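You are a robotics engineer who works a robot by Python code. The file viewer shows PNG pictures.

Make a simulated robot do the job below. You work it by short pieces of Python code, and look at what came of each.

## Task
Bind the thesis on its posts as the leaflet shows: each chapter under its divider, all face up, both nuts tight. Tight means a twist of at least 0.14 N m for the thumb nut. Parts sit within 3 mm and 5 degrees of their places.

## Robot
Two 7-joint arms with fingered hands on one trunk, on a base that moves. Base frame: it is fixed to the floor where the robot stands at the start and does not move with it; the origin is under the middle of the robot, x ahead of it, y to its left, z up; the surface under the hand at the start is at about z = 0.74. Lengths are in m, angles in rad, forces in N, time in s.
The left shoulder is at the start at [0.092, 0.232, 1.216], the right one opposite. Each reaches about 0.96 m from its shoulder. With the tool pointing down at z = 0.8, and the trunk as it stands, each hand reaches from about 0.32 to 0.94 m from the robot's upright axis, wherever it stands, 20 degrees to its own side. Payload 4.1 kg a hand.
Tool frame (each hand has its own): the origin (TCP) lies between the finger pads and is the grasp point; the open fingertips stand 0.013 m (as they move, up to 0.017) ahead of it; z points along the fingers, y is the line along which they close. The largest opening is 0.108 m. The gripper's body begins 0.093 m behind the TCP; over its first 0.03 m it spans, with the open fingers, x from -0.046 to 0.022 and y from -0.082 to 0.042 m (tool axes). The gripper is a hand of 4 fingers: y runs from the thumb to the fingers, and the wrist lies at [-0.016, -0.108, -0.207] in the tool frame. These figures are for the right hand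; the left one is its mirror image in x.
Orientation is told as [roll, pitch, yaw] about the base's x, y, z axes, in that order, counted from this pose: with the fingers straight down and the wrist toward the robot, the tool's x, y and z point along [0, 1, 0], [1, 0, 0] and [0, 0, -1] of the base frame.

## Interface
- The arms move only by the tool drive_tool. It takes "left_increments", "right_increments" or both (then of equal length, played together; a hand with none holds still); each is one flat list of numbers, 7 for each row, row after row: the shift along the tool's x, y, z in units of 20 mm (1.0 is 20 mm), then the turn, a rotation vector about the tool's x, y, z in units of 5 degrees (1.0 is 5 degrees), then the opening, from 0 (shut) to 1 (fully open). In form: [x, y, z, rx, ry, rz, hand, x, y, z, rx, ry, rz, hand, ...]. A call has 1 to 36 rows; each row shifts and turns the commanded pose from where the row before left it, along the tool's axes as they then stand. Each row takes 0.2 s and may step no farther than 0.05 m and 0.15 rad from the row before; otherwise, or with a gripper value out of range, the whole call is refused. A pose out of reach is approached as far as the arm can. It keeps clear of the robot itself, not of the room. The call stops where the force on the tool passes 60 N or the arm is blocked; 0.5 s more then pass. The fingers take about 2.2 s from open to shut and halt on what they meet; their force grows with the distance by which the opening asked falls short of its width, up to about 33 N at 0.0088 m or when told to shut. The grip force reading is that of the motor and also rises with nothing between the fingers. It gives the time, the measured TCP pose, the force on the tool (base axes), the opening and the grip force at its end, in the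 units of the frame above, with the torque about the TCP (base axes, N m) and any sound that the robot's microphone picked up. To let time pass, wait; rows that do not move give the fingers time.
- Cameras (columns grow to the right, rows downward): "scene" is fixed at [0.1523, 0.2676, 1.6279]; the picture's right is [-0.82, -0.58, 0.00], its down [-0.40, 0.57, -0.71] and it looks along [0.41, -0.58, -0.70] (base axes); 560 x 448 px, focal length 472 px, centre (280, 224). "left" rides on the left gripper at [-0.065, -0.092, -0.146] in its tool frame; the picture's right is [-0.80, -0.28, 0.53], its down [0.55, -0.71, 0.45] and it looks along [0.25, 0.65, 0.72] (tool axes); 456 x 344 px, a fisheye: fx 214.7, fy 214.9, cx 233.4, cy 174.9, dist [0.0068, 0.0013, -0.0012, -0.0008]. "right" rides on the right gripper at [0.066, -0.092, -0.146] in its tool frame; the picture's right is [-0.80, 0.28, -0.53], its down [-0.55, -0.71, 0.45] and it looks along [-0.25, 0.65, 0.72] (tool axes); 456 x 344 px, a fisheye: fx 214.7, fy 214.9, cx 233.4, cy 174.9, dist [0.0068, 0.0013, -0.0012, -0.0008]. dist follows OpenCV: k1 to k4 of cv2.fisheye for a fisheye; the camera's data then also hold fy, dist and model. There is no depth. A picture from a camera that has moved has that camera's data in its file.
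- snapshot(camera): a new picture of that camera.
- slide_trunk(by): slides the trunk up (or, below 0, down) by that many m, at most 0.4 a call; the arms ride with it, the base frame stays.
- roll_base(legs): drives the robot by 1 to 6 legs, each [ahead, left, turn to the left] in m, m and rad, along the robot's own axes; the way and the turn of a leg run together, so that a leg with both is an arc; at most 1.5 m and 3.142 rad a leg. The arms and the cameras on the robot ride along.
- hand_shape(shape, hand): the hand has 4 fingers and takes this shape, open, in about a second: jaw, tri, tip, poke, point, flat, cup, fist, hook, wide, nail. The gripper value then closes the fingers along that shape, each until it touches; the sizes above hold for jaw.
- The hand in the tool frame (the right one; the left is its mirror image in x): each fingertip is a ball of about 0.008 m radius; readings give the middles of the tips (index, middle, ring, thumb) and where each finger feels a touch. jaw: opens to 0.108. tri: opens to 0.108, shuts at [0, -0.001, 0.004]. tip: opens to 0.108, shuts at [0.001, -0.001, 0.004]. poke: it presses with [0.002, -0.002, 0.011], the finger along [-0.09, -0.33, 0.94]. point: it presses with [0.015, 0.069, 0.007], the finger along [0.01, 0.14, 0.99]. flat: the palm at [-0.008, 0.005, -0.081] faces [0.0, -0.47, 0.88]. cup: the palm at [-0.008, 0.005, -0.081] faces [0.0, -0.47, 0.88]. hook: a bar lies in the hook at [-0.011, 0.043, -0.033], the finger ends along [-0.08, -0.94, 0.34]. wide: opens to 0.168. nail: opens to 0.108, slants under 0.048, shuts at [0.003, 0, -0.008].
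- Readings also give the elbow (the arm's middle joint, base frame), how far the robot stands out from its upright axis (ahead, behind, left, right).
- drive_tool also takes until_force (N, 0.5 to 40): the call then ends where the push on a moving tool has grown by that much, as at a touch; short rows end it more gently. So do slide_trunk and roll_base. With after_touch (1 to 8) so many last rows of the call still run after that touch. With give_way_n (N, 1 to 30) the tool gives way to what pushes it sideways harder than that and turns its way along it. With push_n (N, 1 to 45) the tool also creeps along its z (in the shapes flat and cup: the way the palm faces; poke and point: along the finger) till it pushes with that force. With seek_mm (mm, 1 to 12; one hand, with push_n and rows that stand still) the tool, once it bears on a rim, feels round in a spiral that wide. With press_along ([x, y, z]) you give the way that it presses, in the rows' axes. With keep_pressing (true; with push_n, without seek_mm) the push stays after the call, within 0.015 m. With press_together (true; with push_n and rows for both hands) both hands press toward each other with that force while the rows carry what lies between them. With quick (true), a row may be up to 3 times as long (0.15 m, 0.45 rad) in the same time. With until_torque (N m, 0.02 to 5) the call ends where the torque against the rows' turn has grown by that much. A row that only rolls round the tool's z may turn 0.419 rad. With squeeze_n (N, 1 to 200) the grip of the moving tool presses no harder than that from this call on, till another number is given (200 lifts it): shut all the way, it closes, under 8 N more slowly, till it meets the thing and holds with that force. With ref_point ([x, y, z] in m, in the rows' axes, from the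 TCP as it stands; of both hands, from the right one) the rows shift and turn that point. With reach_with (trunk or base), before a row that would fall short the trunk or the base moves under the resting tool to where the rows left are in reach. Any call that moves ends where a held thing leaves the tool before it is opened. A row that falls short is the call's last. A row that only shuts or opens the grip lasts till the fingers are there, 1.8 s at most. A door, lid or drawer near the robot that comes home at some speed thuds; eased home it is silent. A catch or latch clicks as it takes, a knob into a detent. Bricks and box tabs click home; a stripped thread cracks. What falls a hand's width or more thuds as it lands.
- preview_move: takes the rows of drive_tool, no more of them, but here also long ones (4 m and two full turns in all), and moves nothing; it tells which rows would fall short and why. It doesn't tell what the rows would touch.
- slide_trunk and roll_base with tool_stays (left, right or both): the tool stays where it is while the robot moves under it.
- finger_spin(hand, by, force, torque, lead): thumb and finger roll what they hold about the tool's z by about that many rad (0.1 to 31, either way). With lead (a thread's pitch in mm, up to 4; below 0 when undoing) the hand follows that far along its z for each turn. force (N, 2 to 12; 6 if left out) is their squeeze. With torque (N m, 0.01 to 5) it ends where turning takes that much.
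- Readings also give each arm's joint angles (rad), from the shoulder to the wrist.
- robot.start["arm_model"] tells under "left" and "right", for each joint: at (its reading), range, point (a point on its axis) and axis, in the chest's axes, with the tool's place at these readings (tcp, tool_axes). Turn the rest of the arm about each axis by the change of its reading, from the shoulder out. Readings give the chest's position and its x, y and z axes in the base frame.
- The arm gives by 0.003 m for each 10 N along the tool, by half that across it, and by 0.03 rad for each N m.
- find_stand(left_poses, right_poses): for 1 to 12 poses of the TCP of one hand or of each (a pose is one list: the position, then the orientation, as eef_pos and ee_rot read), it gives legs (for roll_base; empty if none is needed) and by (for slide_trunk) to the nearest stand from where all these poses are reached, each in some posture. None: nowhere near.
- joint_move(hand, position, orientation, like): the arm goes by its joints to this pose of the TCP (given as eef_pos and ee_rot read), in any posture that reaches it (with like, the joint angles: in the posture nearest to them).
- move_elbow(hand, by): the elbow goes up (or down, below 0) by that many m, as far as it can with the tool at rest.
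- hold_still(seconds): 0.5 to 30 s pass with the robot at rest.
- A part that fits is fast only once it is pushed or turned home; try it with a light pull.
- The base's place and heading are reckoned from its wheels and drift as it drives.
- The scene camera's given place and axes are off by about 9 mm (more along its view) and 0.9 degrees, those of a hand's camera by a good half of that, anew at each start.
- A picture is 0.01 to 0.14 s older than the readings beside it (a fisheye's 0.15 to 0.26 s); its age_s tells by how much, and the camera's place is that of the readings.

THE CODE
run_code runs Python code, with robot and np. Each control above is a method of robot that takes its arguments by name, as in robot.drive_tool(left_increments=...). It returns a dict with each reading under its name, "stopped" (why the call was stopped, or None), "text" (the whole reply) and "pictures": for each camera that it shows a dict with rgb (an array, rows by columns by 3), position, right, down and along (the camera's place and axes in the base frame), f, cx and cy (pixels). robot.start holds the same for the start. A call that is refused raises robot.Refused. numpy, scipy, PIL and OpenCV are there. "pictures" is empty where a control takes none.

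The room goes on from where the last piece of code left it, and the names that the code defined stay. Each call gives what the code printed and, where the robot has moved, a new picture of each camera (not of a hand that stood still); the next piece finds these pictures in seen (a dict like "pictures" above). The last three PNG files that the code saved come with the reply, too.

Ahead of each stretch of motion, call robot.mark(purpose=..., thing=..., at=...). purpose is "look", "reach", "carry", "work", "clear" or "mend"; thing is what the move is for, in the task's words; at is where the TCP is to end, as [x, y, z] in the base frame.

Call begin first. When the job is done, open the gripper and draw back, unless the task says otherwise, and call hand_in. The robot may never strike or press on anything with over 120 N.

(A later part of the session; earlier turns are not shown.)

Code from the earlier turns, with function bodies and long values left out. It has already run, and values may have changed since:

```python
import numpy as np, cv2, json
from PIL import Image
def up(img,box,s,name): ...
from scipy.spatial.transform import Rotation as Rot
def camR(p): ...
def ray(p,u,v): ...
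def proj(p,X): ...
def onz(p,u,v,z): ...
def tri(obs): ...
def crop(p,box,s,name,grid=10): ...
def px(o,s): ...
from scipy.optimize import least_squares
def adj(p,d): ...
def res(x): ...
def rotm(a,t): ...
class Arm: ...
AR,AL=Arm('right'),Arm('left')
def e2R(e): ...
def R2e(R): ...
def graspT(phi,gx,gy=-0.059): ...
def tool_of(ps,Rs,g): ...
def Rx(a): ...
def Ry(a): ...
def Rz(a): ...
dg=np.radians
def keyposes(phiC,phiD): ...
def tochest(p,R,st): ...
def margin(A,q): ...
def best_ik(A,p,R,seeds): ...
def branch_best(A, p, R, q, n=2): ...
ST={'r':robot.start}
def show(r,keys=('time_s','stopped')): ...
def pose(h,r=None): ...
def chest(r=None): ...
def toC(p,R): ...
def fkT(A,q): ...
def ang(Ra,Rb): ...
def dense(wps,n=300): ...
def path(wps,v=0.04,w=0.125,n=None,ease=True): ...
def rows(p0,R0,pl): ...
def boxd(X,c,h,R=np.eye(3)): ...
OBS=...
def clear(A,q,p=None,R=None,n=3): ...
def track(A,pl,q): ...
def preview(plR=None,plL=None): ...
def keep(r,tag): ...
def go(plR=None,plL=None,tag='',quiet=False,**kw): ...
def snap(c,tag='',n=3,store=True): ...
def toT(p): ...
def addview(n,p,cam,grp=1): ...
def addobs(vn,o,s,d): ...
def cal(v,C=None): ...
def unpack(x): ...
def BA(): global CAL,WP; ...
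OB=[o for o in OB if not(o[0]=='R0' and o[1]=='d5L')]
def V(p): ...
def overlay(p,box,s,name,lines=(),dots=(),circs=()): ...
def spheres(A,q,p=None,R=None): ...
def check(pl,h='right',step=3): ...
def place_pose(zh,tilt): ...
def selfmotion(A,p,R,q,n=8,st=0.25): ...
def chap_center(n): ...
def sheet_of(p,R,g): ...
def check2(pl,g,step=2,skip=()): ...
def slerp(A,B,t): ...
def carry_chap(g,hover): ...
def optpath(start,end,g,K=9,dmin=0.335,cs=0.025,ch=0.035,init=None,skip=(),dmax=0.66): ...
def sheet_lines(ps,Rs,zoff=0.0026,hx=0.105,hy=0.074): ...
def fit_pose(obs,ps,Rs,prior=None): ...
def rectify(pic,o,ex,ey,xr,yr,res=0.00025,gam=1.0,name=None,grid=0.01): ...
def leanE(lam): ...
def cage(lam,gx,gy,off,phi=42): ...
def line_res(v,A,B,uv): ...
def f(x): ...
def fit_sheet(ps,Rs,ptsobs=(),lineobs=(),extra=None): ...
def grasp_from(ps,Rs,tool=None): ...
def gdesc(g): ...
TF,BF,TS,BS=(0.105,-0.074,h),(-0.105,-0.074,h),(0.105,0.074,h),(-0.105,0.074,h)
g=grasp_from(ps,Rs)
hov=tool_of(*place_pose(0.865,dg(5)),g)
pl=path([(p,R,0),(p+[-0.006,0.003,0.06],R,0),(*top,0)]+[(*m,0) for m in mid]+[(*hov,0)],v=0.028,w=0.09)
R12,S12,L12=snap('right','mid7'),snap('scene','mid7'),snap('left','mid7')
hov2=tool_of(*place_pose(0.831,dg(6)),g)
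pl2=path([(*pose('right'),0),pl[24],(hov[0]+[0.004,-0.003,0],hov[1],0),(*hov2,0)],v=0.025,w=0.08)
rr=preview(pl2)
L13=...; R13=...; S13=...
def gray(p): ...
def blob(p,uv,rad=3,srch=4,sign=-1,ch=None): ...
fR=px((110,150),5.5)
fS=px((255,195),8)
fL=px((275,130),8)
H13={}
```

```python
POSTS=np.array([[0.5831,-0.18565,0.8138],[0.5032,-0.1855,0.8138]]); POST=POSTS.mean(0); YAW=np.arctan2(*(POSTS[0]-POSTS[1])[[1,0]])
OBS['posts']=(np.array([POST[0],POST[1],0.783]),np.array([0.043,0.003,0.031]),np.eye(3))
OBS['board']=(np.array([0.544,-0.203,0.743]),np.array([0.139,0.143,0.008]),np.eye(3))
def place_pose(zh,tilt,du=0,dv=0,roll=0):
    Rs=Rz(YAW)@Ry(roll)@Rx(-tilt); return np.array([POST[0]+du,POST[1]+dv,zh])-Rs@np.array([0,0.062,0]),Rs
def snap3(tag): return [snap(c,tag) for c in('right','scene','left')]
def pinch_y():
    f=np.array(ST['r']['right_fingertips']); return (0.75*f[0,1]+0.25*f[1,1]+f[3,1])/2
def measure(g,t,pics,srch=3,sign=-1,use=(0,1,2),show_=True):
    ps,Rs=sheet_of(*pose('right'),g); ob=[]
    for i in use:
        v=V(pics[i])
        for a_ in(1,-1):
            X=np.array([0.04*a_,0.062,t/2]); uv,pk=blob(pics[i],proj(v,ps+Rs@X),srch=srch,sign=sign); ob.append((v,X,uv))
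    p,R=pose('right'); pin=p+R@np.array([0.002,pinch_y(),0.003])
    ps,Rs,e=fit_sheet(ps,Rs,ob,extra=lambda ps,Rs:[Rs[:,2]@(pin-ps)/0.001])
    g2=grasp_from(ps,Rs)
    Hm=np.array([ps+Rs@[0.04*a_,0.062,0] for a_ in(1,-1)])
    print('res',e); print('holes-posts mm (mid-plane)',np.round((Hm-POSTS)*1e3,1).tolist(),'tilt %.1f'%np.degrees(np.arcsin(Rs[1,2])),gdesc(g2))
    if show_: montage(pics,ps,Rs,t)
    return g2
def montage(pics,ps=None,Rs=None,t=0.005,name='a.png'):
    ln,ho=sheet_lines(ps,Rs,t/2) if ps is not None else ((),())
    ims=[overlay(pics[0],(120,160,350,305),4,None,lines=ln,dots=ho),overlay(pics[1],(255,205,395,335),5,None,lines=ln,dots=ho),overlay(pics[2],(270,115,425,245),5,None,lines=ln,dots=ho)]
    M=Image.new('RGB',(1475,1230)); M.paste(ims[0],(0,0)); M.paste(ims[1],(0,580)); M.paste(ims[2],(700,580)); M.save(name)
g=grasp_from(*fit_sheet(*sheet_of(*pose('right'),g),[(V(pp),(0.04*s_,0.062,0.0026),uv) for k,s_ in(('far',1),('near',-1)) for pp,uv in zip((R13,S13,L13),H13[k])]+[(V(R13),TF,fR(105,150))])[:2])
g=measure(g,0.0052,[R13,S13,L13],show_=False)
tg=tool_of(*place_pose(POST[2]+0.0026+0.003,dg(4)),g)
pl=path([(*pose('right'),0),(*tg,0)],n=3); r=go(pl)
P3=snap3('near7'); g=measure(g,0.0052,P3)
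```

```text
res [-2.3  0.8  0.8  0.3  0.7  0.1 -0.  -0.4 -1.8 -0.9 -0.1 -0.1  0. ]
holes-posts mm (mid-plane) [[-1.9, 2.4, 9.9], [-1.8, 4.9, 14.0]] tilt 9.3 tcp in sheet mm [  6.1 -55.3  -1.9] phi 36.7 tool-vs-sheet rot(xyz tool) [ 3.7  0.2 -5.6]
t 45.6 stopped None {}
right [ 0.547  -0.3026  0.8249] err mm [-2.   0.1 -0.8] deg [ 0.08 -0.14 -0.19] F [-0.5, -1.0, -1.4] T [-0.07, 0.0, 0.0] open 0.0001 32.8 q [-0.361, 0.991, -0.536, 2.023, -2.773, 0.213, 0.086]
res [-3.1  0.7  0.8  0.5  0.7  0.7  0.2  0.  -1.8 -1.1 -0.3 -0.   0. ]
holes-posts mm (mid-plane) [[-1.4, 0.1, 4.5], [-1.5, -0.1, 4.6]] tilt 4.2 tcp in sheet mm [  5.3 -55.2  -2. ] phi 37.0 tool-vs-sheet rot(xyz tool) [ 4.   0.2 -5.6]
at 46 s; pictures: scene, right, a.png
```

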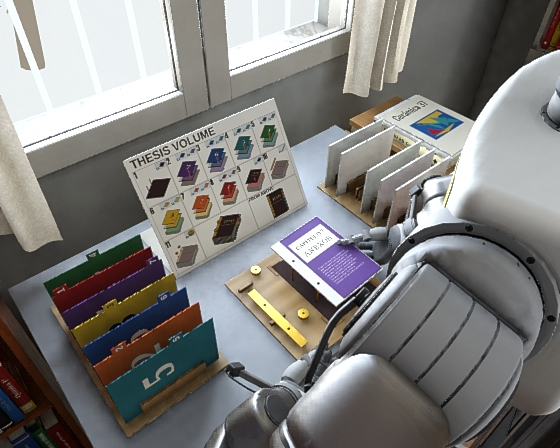

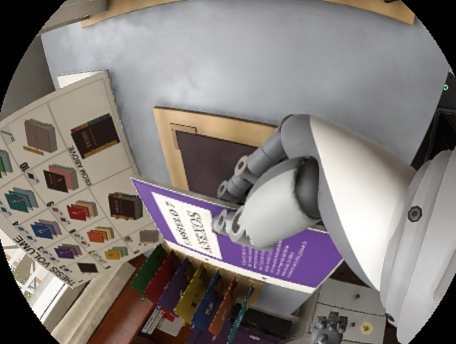

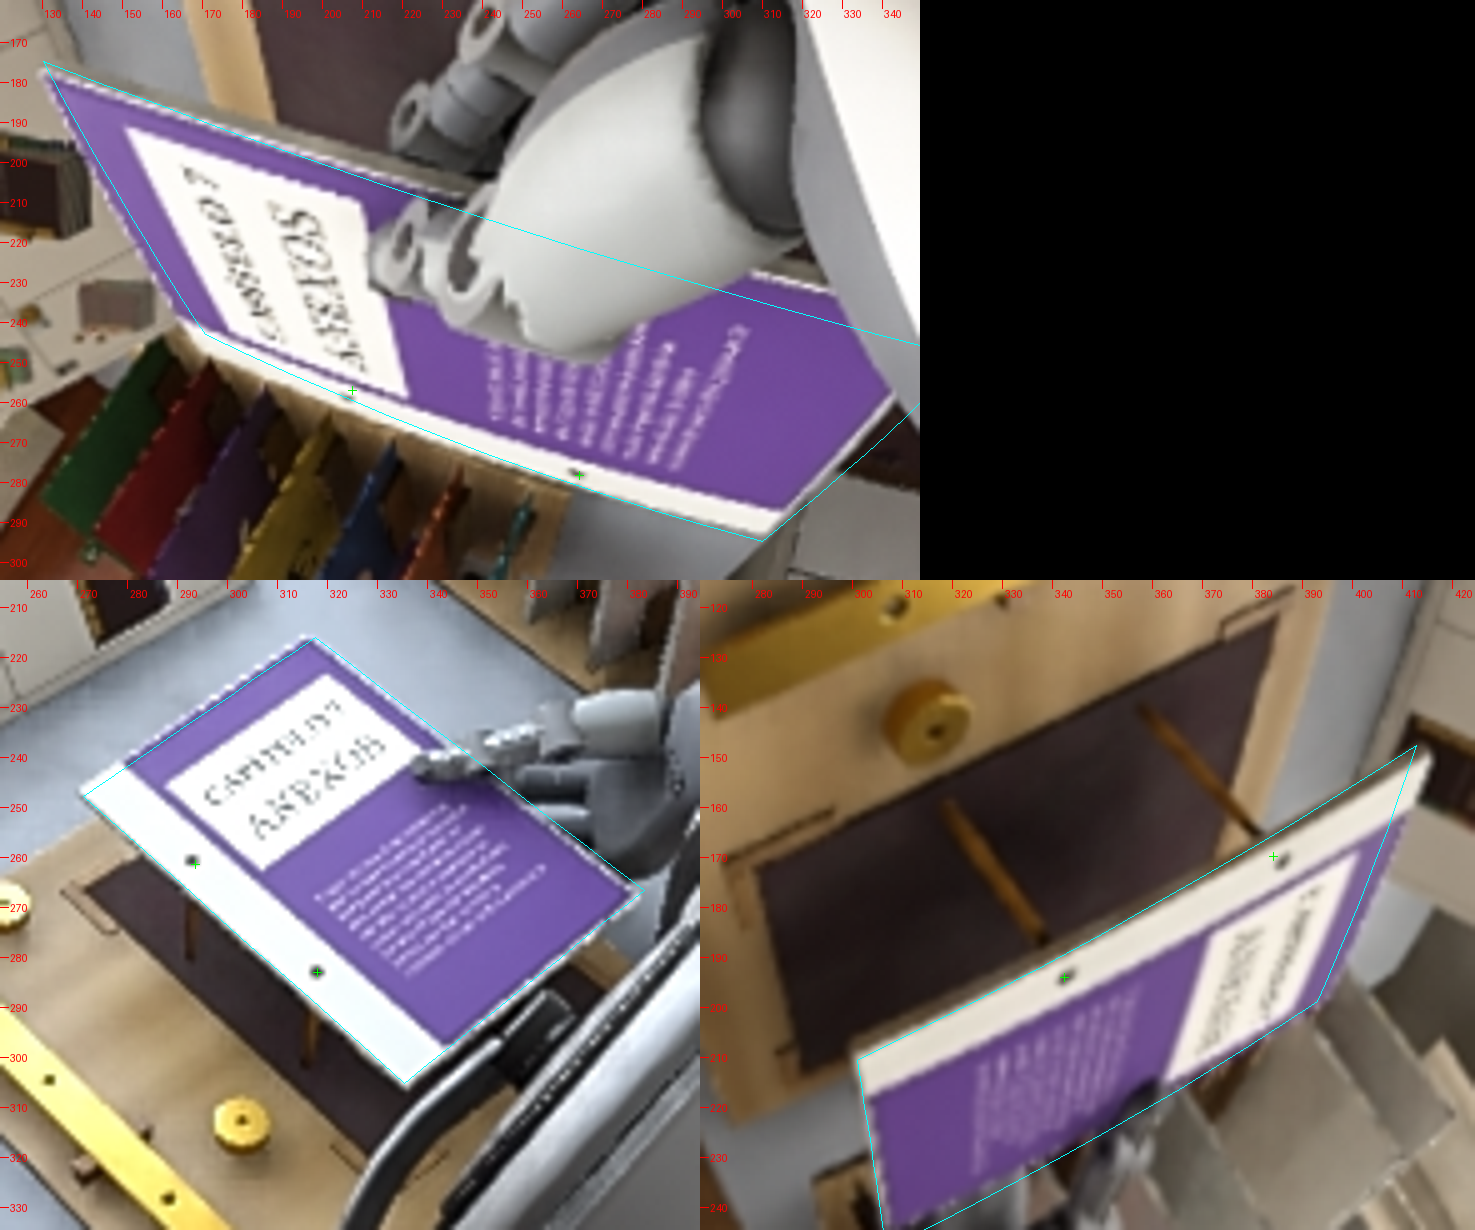

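```python
def blob2(p,uv,srch=3.5,sign=-1,sig=1.0,ch=None):
    G=gray(p) if ch is None else ch; s=0.25; rad=srch+4
    xs,ys=np.meshgrid(np.arange(-rad,rad+.01,s),np.arange(-rad,rad+.01,s))
    Pm=cv2.remap(G,(xs+uv[0]).astype(np.float32),(ys+uv[1]).astype(np.float32),cv2.INTER_CUBIC)
    Pm=cv2.GaussianBlur(Pm,(0,0),sig/s); gy,gx=np.gradient(Pm,s); gxy,gxx=np.gradient(gx,s); gyy,_=np.gradient(gy,s)
    det=(gxx*gyy-gxy**2)*(-sign*(gxx+gyy)>0); det[np.hypot(xs,ys)>srch]=0
    j,i=np.unravel_index(np.argmax(det),det.shape); m=(np.hypot(xs-xs[j,i],ys-ys[j,i])<1.5)*np.maximum(det-0.5*det[j,i],0)
    return np.array(uv)+[(m*xs).sum()/m.sum(),(m*ys).sum()/m.sum()],float(np.sqrt(det[j,i]))
BIAS=np.zeros(3)
def measure(g,t,pics,srch=3.5,sign=-1,use=(0,1,2),show_=True,chs=None):
    ps,Rs=sheet_of(*pose('right'),g); p,R=pose('right'); pin=p+R@np.array([0.002,pinch_y(),0.003])
    for it in range(2):
        ob=[];pk=[]
        for i in use:
            v=V(pics[i])
            for a_ in(1,-1):
                X=np.array([0.04*a_,0.062,t/2]); uv,k=blob2(pics[i],proj(v,ps+Rs@X),srch=srch if it==0 else 2,sign=sign if np.isscalar(sign) else sign[i],ch=chs[i] if chs else None); ob.append((v,X,uv)); pk.append(round(k,1))
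        ps,Rs,e=fit_sheet(ps,Rs,ob,extra=lambda ps,Rs:[Rs[:,2]@(pin-ps)/0.001])
    g2=grasp_from(ps,Rs)
    Hm=np.array([ps+Rs@[0.04*a_,0.062,0] for a_ in(1,-1)])
    print('res',e,'pk',pk); print('holes-posts mm (mid-plane)',np.round((Hm-POSTS)*1e3,1).tolist(),'tilt %.1f'%np.degrees(np.arcsin(Rs[1,2])),gdesc(g2))
    if show_: montage(pics,ps,Rs,t)
    return g2
g0=grasp_from(*fit_sheet(*sheet_of(*R13['tool'],g),[(V(pp),(0.04*s_,0.062,0.0026),uv) for k,s_ in(('far',1),('near',-1)) for pp,uv in zip((R13,S13,L13),H13[k])]+[(V(R13),TF,fR(105,150))])[:2],R13['tool'])
print(gdesc(g0))
g=measure(g0,0.0052,P3)
def postcheck(pl_,ps_):
    # lateral offset (px) of the seen post centre lines from the model, near their lower parts
    for pic in(pl_,ps_):
        v=V(pic); f=pic['f32']; ch=(f[...,0]-f[...,2]).astype(np.float32); out=[]
        for P_ in POSTS:
            o=[]
            for z in np.linspace(0.765,0.795,8) if pic['cam']=='left' else np.linspace(0.756,0.775,8):
                a_,b_=proj(v,np.array([[P_[0],P_[1],z],[P_[0],P_[1],z+0.003]])); d=(b_-a_)/np.linalg.norm(b_-a_); n=np.array([-d[1],d[0]])
                s_=np.arange(-4,4.01,0.25); xy=a_+s_[:,None]*n; pr=cv2.remap(ch,xy[:,0].astype(np.float32)[None],xy[:,1].astype(np.float32)[None],cv2.INTER_CUBIC)[0]
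                w=np.maximum(pr-(pr.min()+0.4*(pr.max()-pr.min())),0); o.append((w*s_).sum()/w.sum())
            out.append(np.round(np.median(o),2))
        print(pic['cam'],'post offset px',out)
postcheck(P3[2],P3[1])
```

```text
tcp in sheet mm [  3.5 -55.9  -0.6] phi 37.7 tool-vs-sheet rot(xyz tool) [ 1.1  0.  -4.7]
res [-0.2  0.1  0.4  0.1  0.2 -0.1  0.2 -0.3 -0.  -0.2  0.2 -0.3 -0. ] pk [24.5, 28.5, 50.1, 57.5, 30.5, 33.0]
holes-posts mm (mid-plane) [[-0.6, 1.1, 7.6], [-0.6, -0.6, 4.5]] tilt 3.3 tcp in sheet mm [  2.4 -55.5  -1.9] phi 38.1 tool-vs-sheet rot(xyz tool) [ 1.8  0.1 -4.3]
left post offset px [np.float64(0.33), np.float64(0.26)]
scene post offset px [np.float64(0.19), np.float64(0.41)]
at 46 s; pictures: a.png
```

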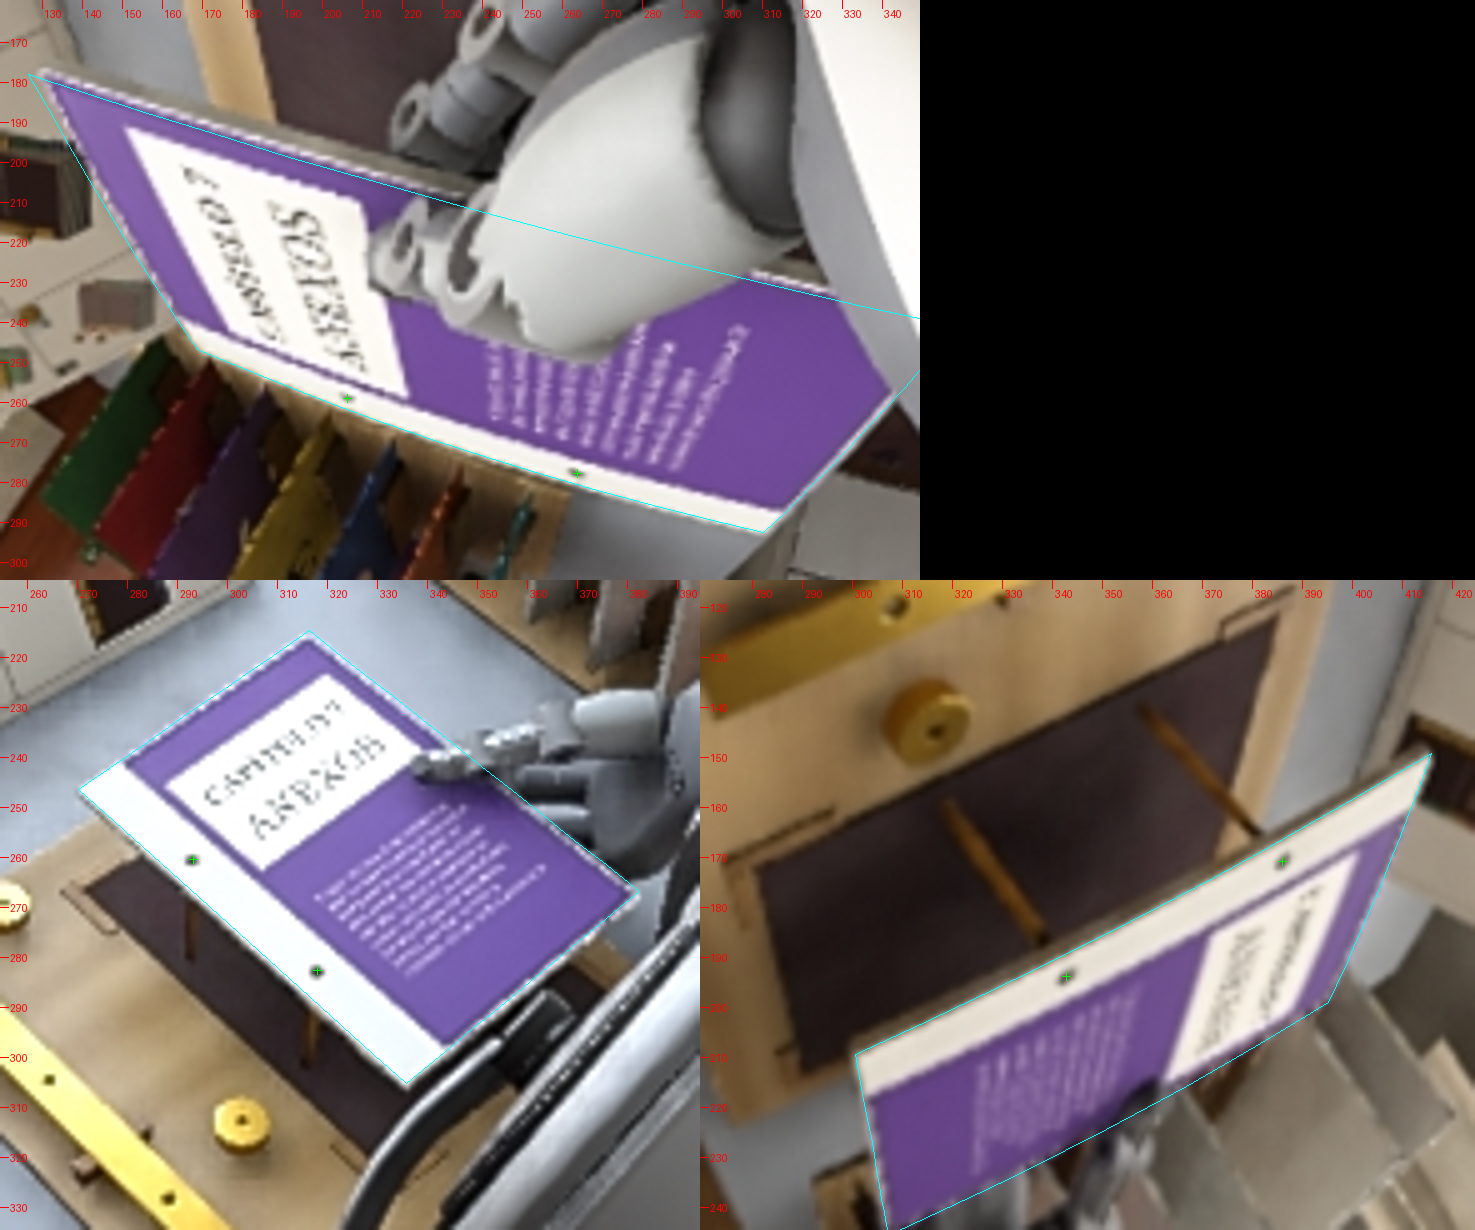

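```python
HANDPOLY=np.array([(208,215),(212,180),(232,150),(276,108),(456,100),(456,344),(375,344),(345,268),(322,228),(285,246),(268,256),(235,250),(208,236)],np.float32)
def edge_pts(pic,v,A,B,n=30,rng_=2.0):
    X=np.linspace(A,B,n+4)[2:-2]; uv=proj(v,X); d=proj(v,X+(B-A)*1e-3)-uv; d/=np.linalg.norm(d,axis=1)[:,None]; nn=np.c_[-d[:,1],d[:,0]]
    s=np.arange(-rng_-1,rng_+1.01,0.125); F=pic['f32']; pr=0
    for o in(-1,-0.5,0,0.5,1):
        xy=uv[:,None]+s[None,:,None]*nn[:,None]+o*d[:,None]
        pr=pr+cv2.remap(F,xy[...,0].astype(np.float32),xy[...,1].astype(np.float32),cv2.INTER_LINEAR)/5
    from scipy.ndimage import gaussian_filter1d
    G=np.linalg.norm(gaussian_filter1d(pr,4,axis=1,order=1),axis=2)*8; G[:,np.abs(s)>rng_]=0
    j=G.argmax(1); ok=(G.max(1)>8)&(np.abs(s[j])<rng_-0.1)&(uv[:,0]>3)&(uv[:,0]<F.shape[1]-3)&(uv[:,1]>3)&(uv[:,1]<F.shape[0]-3)
    if pic['cam']=='right': ok&=np.array([cv2.pointPolygonTest(HANDPOLY,(float(a),float(b)),True)<-1 for a,b in uv])
    w=np.maximum(G-0.7*G.max(1)[:,None],0)*(np.abs(s[None]-s[j][:,None])<0.9); so=(w*s).sum(1)/np.maximum(w.sum(1),1e-9)
    return (uv+so[:,None]*nn)[ok]
def sheet_edges(t,cam):
    h=t/2; TF,BF,TS,BS=[np.array([a*.105,b*.074,h]) for a,b in((1,-1),(-1,-1),(1,1),(-1,1))]; dn=np.array([0,0,-t])
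    if cam=='right': return [(TS,BS),(TF,TS),(BF,BS),(TF,BF)]
    if cam=='scene': return [(TS+dn,BS+dn),(TF,TS),(BF,BS)]
    return [(TS,BS),(BF,BS)]
def refine(ps,Rs,t,pics,ob,pin,edges=sheet_edges,wbias=0.15):
    for it in range(2):
        E=[]
        for pic in pics:
            v=V(pic)
            for A,B in edges(t,pic['cam']):
                uv=edge_pts(pic,v,ps+Rs@A,ps+Rs@B,rng_=2.5 if it==0 else 1.6)
                if len(uv)>6: E.append((v,A,B,np.array([ray(v,*q)[1] for q in uv])))
        def f(x,split=False):
            Rr=Rot.from_rotvec(x[3:6]).as_matrix()@Rs; T=lambda X:ps+x[:3]+Rr@X
            r=[np.concatenate([(proj(v,T(X))-uv)/0.15 for v,X,uv in ob])] if ob else []
            for k,(v,A,B,D) in enumerate(E):
                n=np.cross(T(A)-v['position'],T(B)-v['position']); r.append((D@n/np.linalg.norm(n)*v['f']-x[6+k])/0.3)
            r.append(x[6:]/0.6)
            if pin is not None: r.append([Rr[:,2]@(pin-ps-x[:3])/0.0015])
            return r if split else np.concatenate(r)
        s=least_squares(f,np.zeros(6+len(E)),x_scale=np.r_[[0.001]*3,[0.01]*3,[1]*len(E)],loss='cauchy',f_scale=1.5)
        rs=f(s.x,True); ps=ps+s.x[:3]; Rs=Rot.from_rotvec(s.x[3:6]).as_matrix()@Rs
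    return ps,Rs,(np.round(rs[0]*0.15,1),'edge bias',s.x[6:].round(1),'n',[len(e[3]) for e in E])
def measure(g,t,pics,srch=3.5,sign=-1,use=(0,1,2),show_=True,chs=None):
    ps,Rs=sheet_of(*pose('right'),g); p,R=pose('right'); pin=p+R@np.array([0.002,pinch_y(),0.003])
    for it in range(2):
        ob=[];pk=[]
        for i in use:
            v=V(pics[i])
            for a_ in(1,-1):
                X=np.array([0.04*a_,0.062,t/2]); uv,k=blob2(pics[i],proj(v,ps+Rs@X),srch=srch if it==0 else 2,sign=sign if np.isscalar(sign) else sign[i],ch=chs[i] if chs else None); ob.append((v,X,uv)); pk.append(round(k))
        ps,Rs,e=fit_sheet(ps,Rs,ob,extra=lambda ps,Rs:[Rs[:,2]@(pin-ps)/0.001])
    hp=lambda:np.round((np.array([ps+Rs@[0.04*a_,0.062,0] for a_ in(1,-1)])-POSTS)*1e3,1).tolist()
    print('holes only',hp(),'maxres',np.abs(e).max(),'pk',pk)
    ps,Rs,e=refine(ps,Rs,t,pics,ob,pin); g2=grasp_from(ps,Rs)
    print(*e); print('holes-posts mm (mid-plane)',hp(),'tilt %.1f'%np.degrees(np.arcsin(Rs[1,2])),gdesc(g2))
    if show_: montage(pics,ps,Rs,t)
    return g2
g=measure(g,0.0052,P3)
```

```text
holes only [[-0.6, 1.1, 7.6], [-0.6, -0.6, 4.4]] maxres 0.4 pk [24, 29, 50, 58, 31, 33]
[-0.   0.1  0.5  0.4  0.3 -0.1  0.1 -0.1 -0.1 -0.1  0.1 -0.3] edge bias [ 0.1 -0.8 -0.7  0.8 -0.3 -0.4 -0.8  0.  -0.3] n [30, 25, 22, 14, 30, 30, 30, 30, 29]
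holes-posts mm (mid-plane) [[-0.8, 1.0, 7.7], [-0.8, -0.2, 4.5]] tilt 2.5 tcp in sheet mm [  3.3 -55.6  -0.4] phi 37.7 tool-vs-sheet rot(xyz tool) [ 1.3  0.1 -4.8]
at 46 s; pictures: a.png
```

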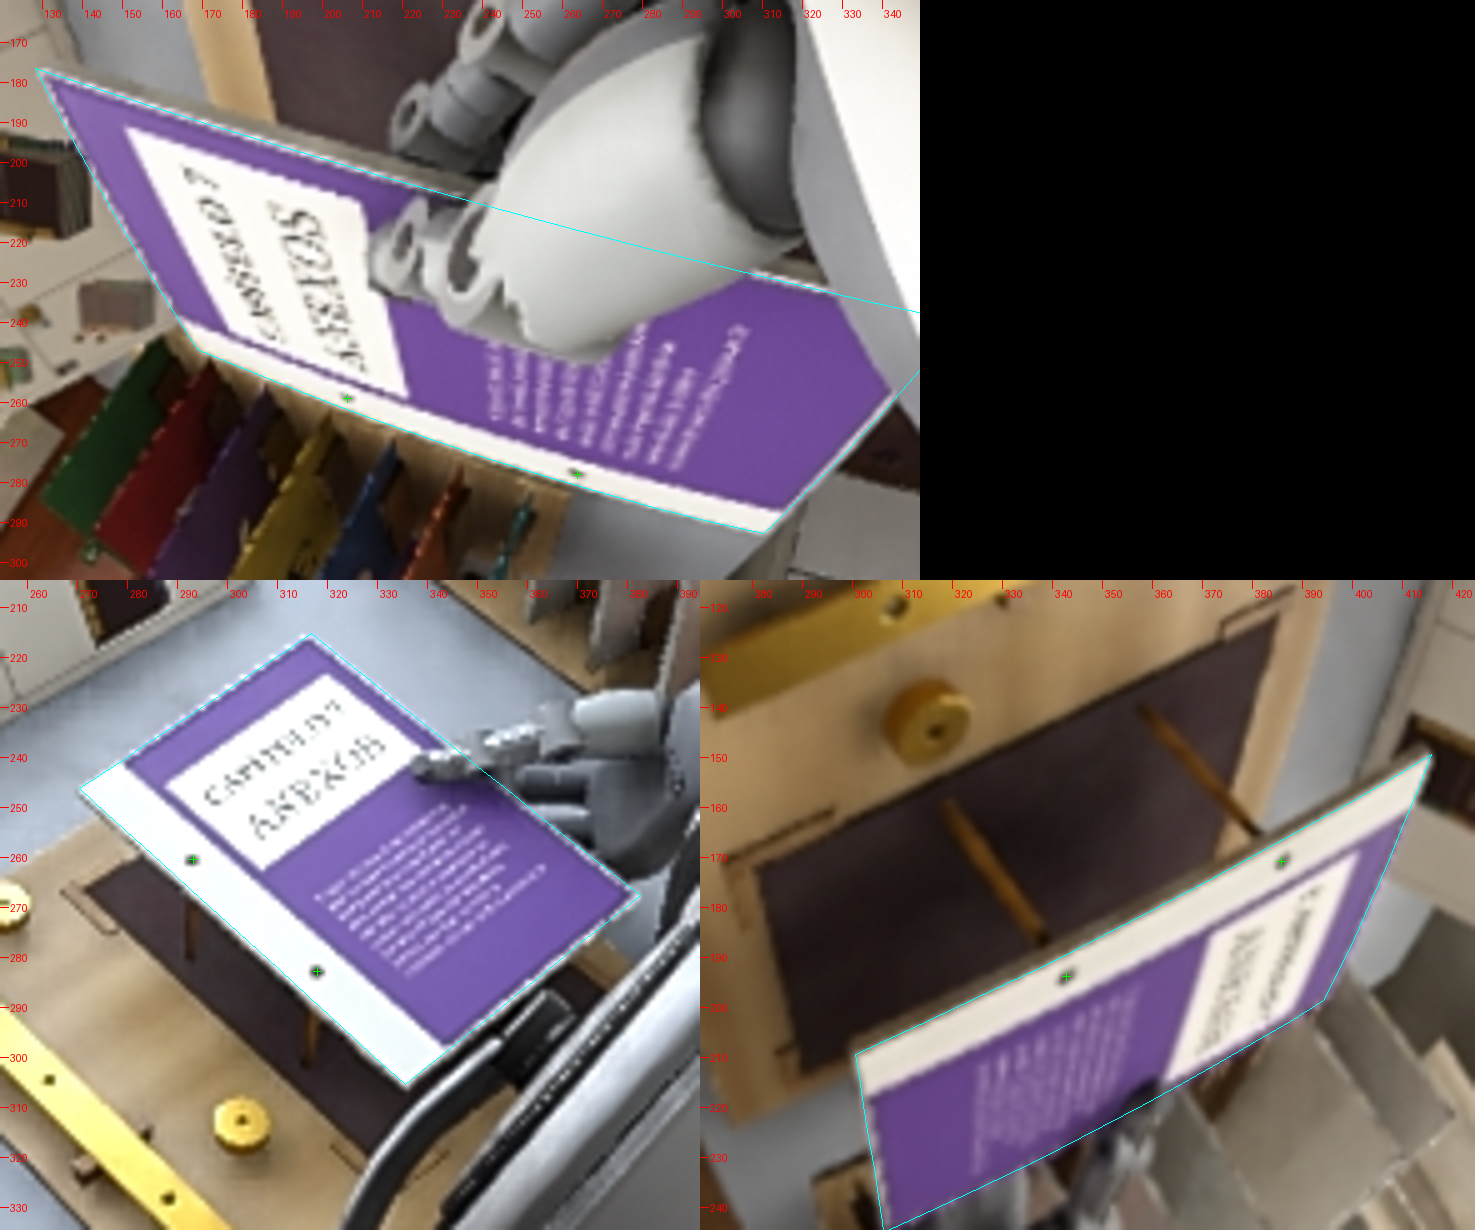

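```python
POSTS=POSTS+[-0.0005,-0.0003,0]; POST=POSTS.mean(0)
w=[(*pose('right'),0),(*tool_of(*place_pose(POST[2]+0.0035,dg(3.5)),g),0),(*tool_of(*place_pose(POST[2]-0.002,dg(4)),g),0),(*tool_of(*place_pose(POST[2]-0.010,dg(4.5)),g),0)]
pl=[w[1],w[1],w[2],(*tool_of(*place_pose(POST[2]-0.006,dg(4.2)),g),0),w[3]]
check(pl,step=4)
r=go(pl,until_force=4); print(r.get('right_touch'))
P3=snap3('in7'); ps,Rs=sheet_of(*pose('right'),g); montage(P3,ps,Rs,0.0052)
```

```text
0 [ 0.5458 -0.3033  0.8241] [-0.36  0.99 -0.53  2.03 -2.71  0.26  0.05] 0.0 [(0.01, 'fore3', 'crack'), (0.02, 'cam', 'crack')]
4 [ 0.5458 -0.3031  0.8127] [-0.38  0.94 -0.5   1.98 -2.59  0.26 -0.13] 0.0 [(-0.007, 'fore3', 'crack'), (0.011, 'pipM', 'board')]
t 47.1 stopped None {}
right [ 0.5471 -0.3015  0.814 ] err mm [1.3 1.7 1.3] deg [0.04 0.28 0.38] F [0.2, -1.3, 0.0] T [0.04, 0.04, -0.01] open 0.0001 33.2 q [-0.372, 0.955, -0.513, 1.995, -2.627, 0.264, -0.077]
[[0.0101, 0.0037, 0.0041], [-0.0095, 0.0009, 0.0043], [-0.0275, -0.0007, -0.0006], [0.0006, -0.0029, 0.0032]]
at 47 s; pictures: scene, right, left, a.png
```

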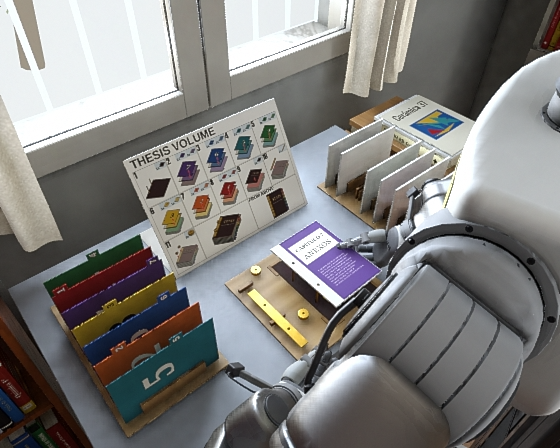

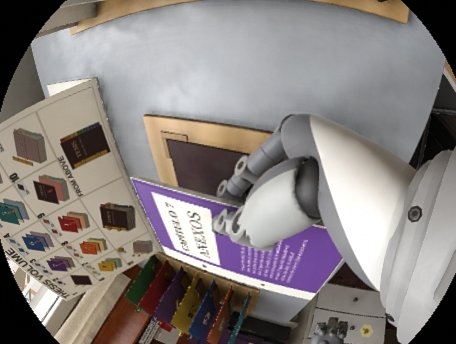

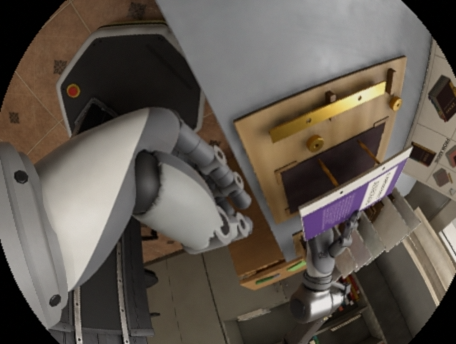

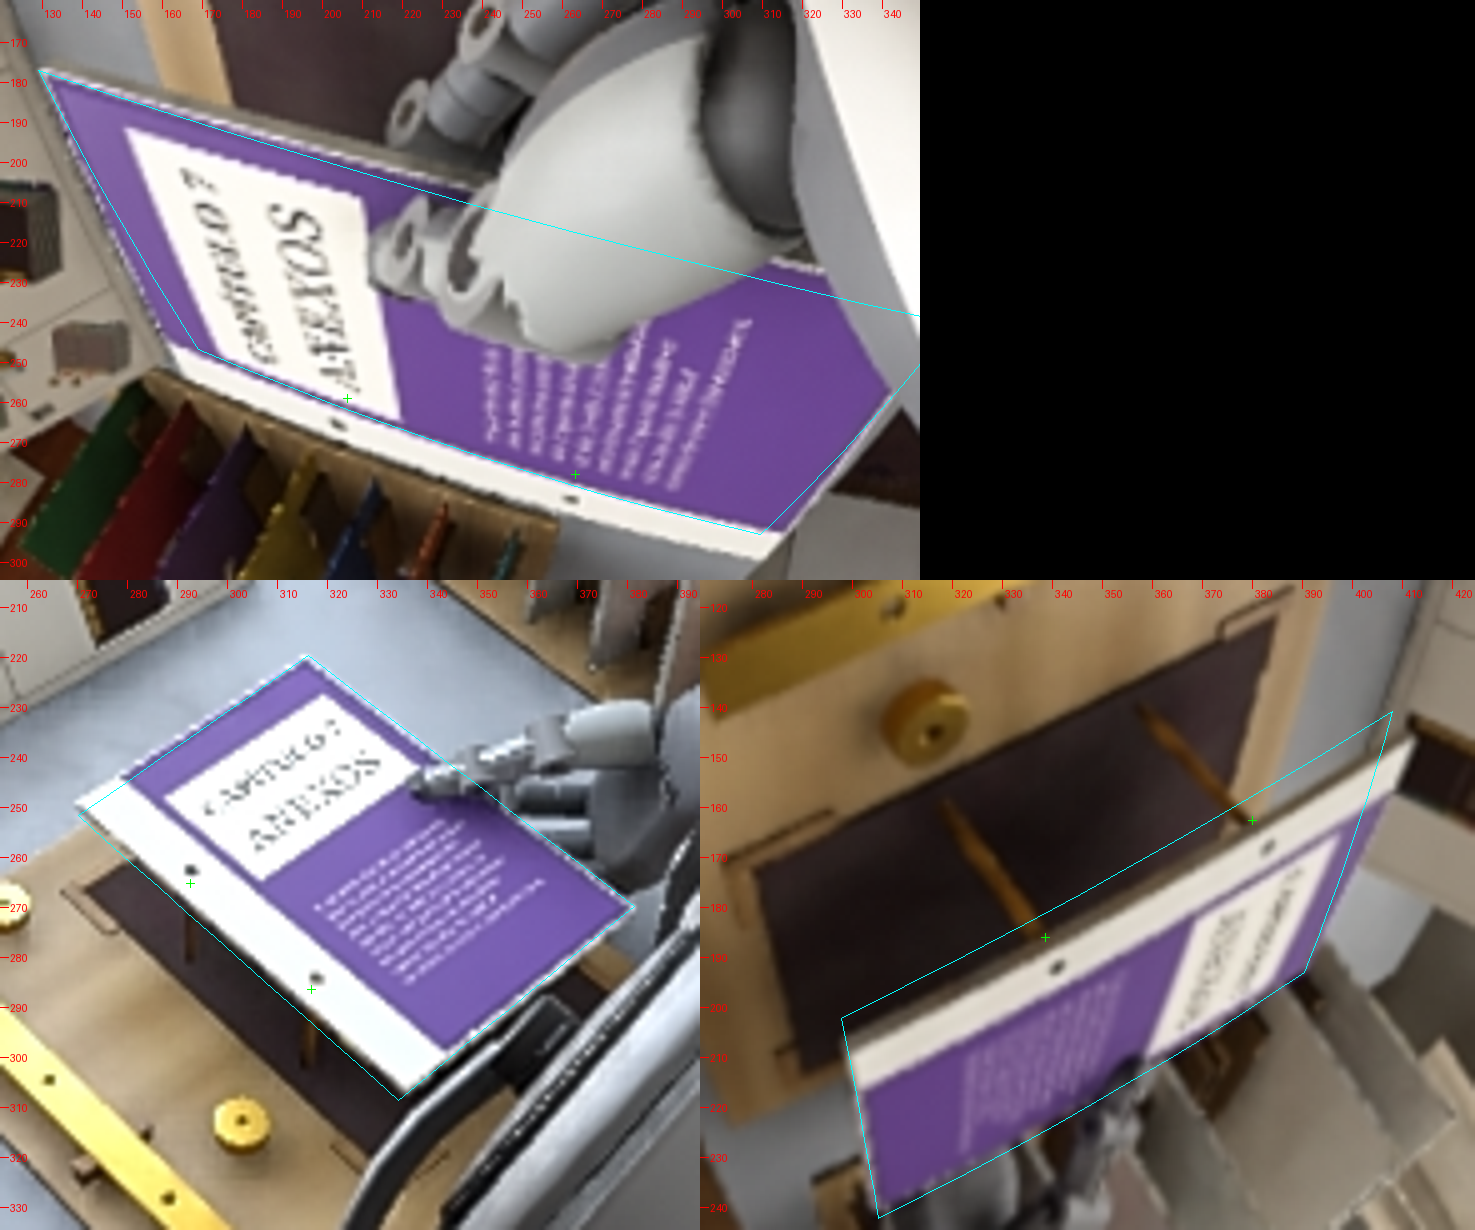

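```python
def repitch(g,a):
    # sheet pivots about the pinch, spine rising by angle a
    ps,Rs=sheet_of(*pose('right'),g); p=pose('right')[0]; D=rotm(Rs[:,0],a); return grasp_from(p+D@(ps-p),D@Rs)
g_pre=g
g=measure(repitch(g,dg(4.5)),0.0052,P3)
p,R=pose('right'); q=ST['r']['right_joint angles']
print(clear(AR,q,p,R,4))
overlay(P3[2],(270,200,400,344),8,'b.png',circs=[spheres(AR,q,p,R)[k] for k in('fore3','wrist','cam')],lines=[(WP['covL'],WP['covR']),(WP['AL'],WP['AR'])])
crop(P3[2],(325,150,400,205),16,'c.png')
```

```text
holes only [[-0.8, 2.0, 1.6], [-0.9, 0.4, 0.9]] maxres 0.4 pk [34, 35, 53, 46, 21, 34]
[ 0.3  0.   0.1  0.1  0.4 -0.1  0.3 -0.2  0.1 -0.1  0.1 -0.2] edge bias [ 0.4  0.3 -0.6  0.8 -0.4 -0.4 -0.9  0.1 -0.8] n [30, 30, 17, 12, 30, 30, 30, 30, 30]
holes-posts mm (mid-plane) [[-0.9, 1.8, 1.6], [-1.0, 0.4, 0.9]] tilt -0.5 tcp in sheet mm [  3.5 -54.8  -0. ] phi 38.4 tool-vs-sheet rot(xyz tool) [-3.2 -0.2 -7.2]
[(-0.003, 'fore3', 'crack'), (0.013, 'pipM', 'board'), (0.014, 'pipR', 'board'), (0.015, 'cam', 'crack')]
at 47 s; pictures: a.png, b.png, c.png
```

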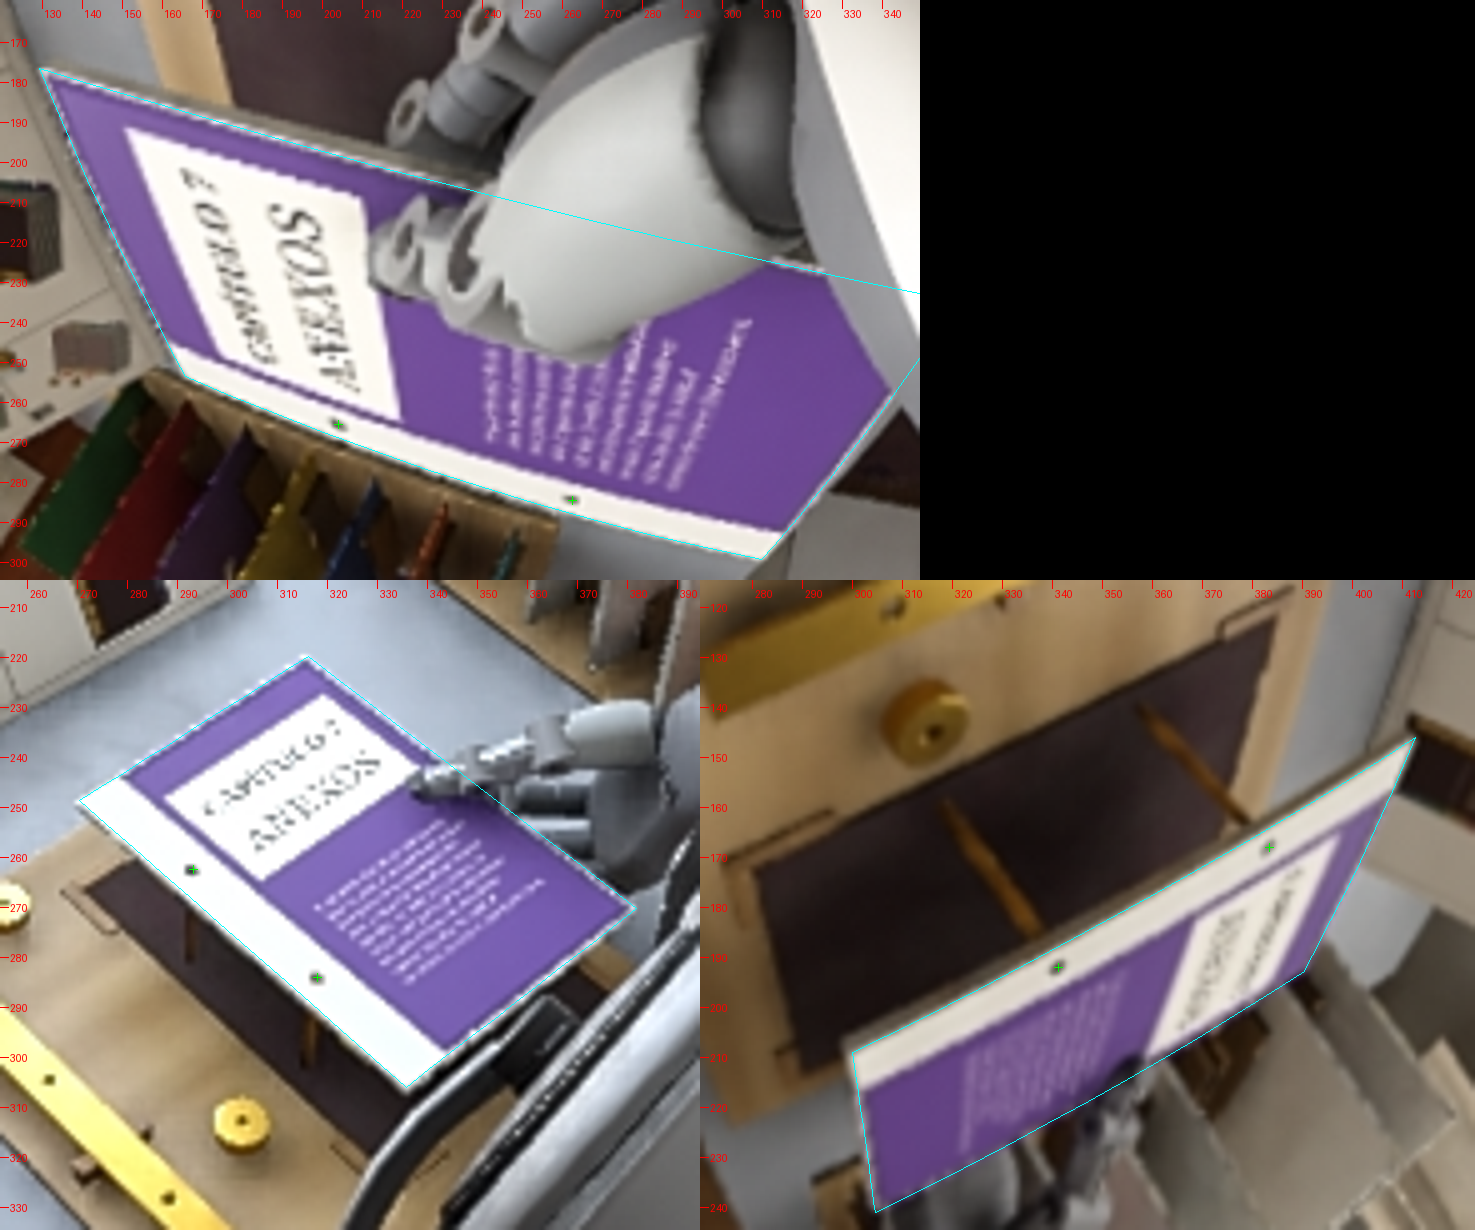

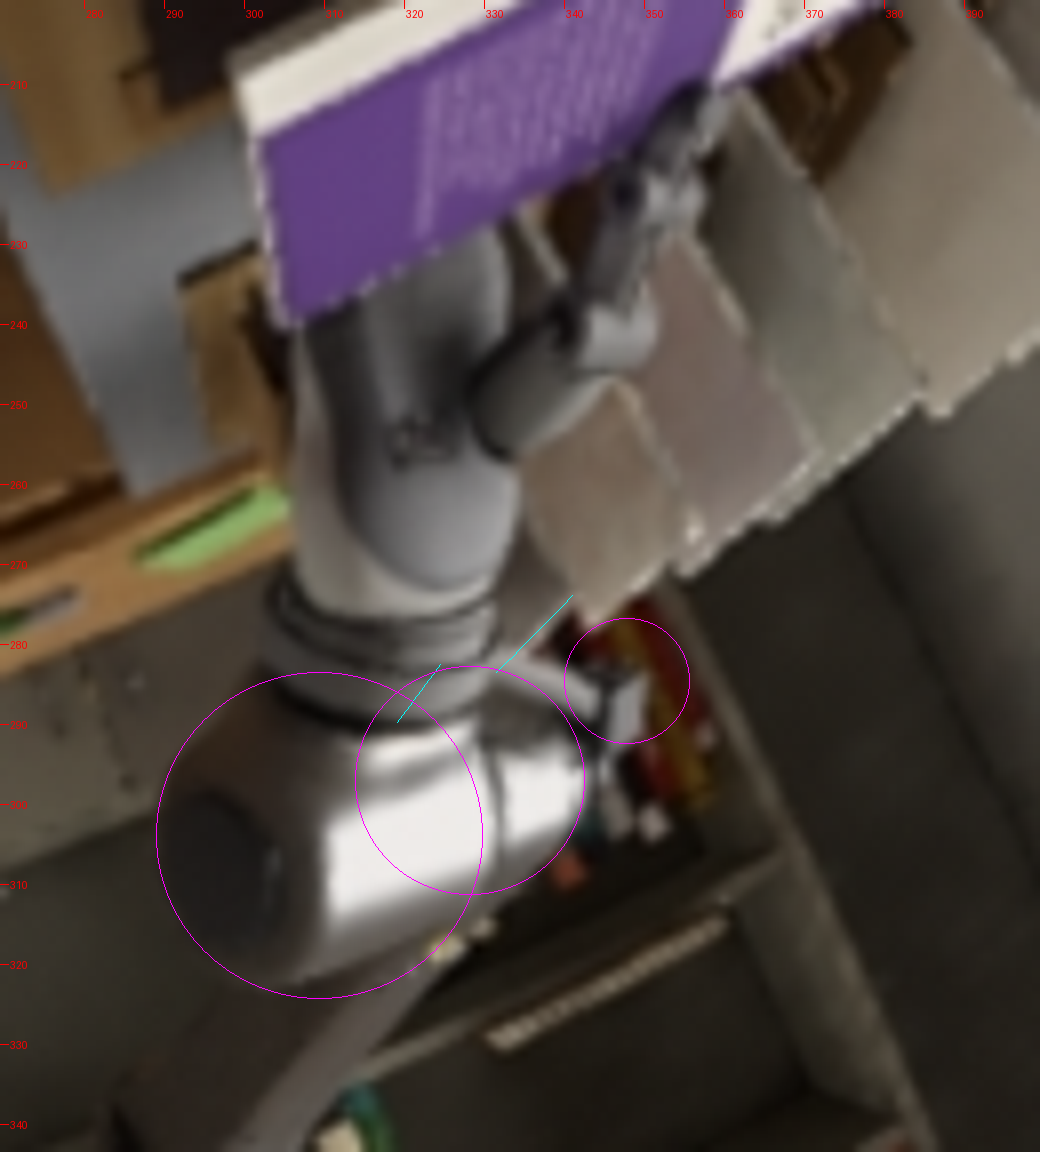

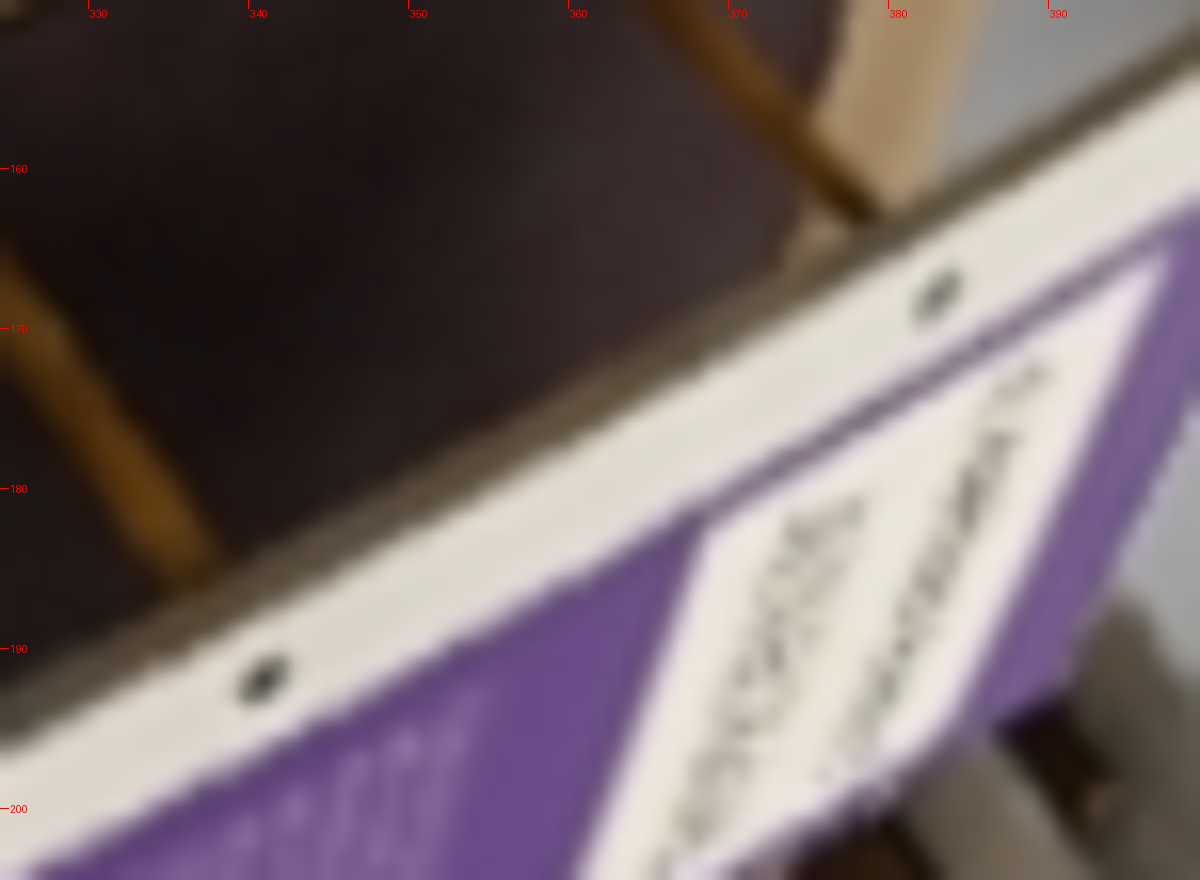

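```python
print(spheres(AR,q,p,R)['fore3'],WP['covL'])
tg=tool_of(*place_pose(POST[2]+0.002,dg(3)),g)
pl=path([(*pose('right'),0),(*tg,0)],n=3)
r=go(pl); print(r.get('right_touch'))
P3=snap3('in7b'); g=measure(g,0.0052,P3,srch=5)
```

```text
(array([ 0.4498, -0.4854,  0.9322]), 0.038) [ 0.4553 -0.4753  0.8944]
t 48.9 stopped None {}
right [ 0.5455 -0.304   0.8208] err mm [-0.4 -1.6 -1.1] deg [-0.1  -0.48 -0.55] F [0.3, 0.0, -0.8] T [-0.08, 0.0, 0.01] open 0.0001 32.9 q [-0.44, 0.888, -0.408, 2.054, -2.625, 0.393, -0.166]
[[0.0103, 0.0029, 0.0051], [-0.0094, 0.0015, 0.0048], [-0.0268, -0.0013, -0.0007], [0.0001, -0.0031, 0.003]]
holes only [[0.7, -2.0, -4.4], [0.6, -0.7, -5.2]] maxres 0.9 pk [33, 34, 27, 35, 28, 32]
[ 1.   0.8 -0.5  0.   0.2 -0.1  0.1 -0.2 -0.1 -0.1  0.1 -0.4] edge bias [-0.1  0.3  0.6  0.1 -0.4 -0.3 -0.7  0.1 -0.3] n [30, 30, 11, 12, 30, 30, 30, 30, 22]
holes-posts mm (mid-plane) [[0.5, -1.4, -4.3], [0.4, -0.3, -5.2]] tilt 6.0 tcp in sheet mm [  4.4 -55.8  -0.6] phi 38.0 tool-vs-sheet rot(xyz tool) [-1.  -0.  -5.3]
at 49 s; pictures: scene, right, left, a.png
```

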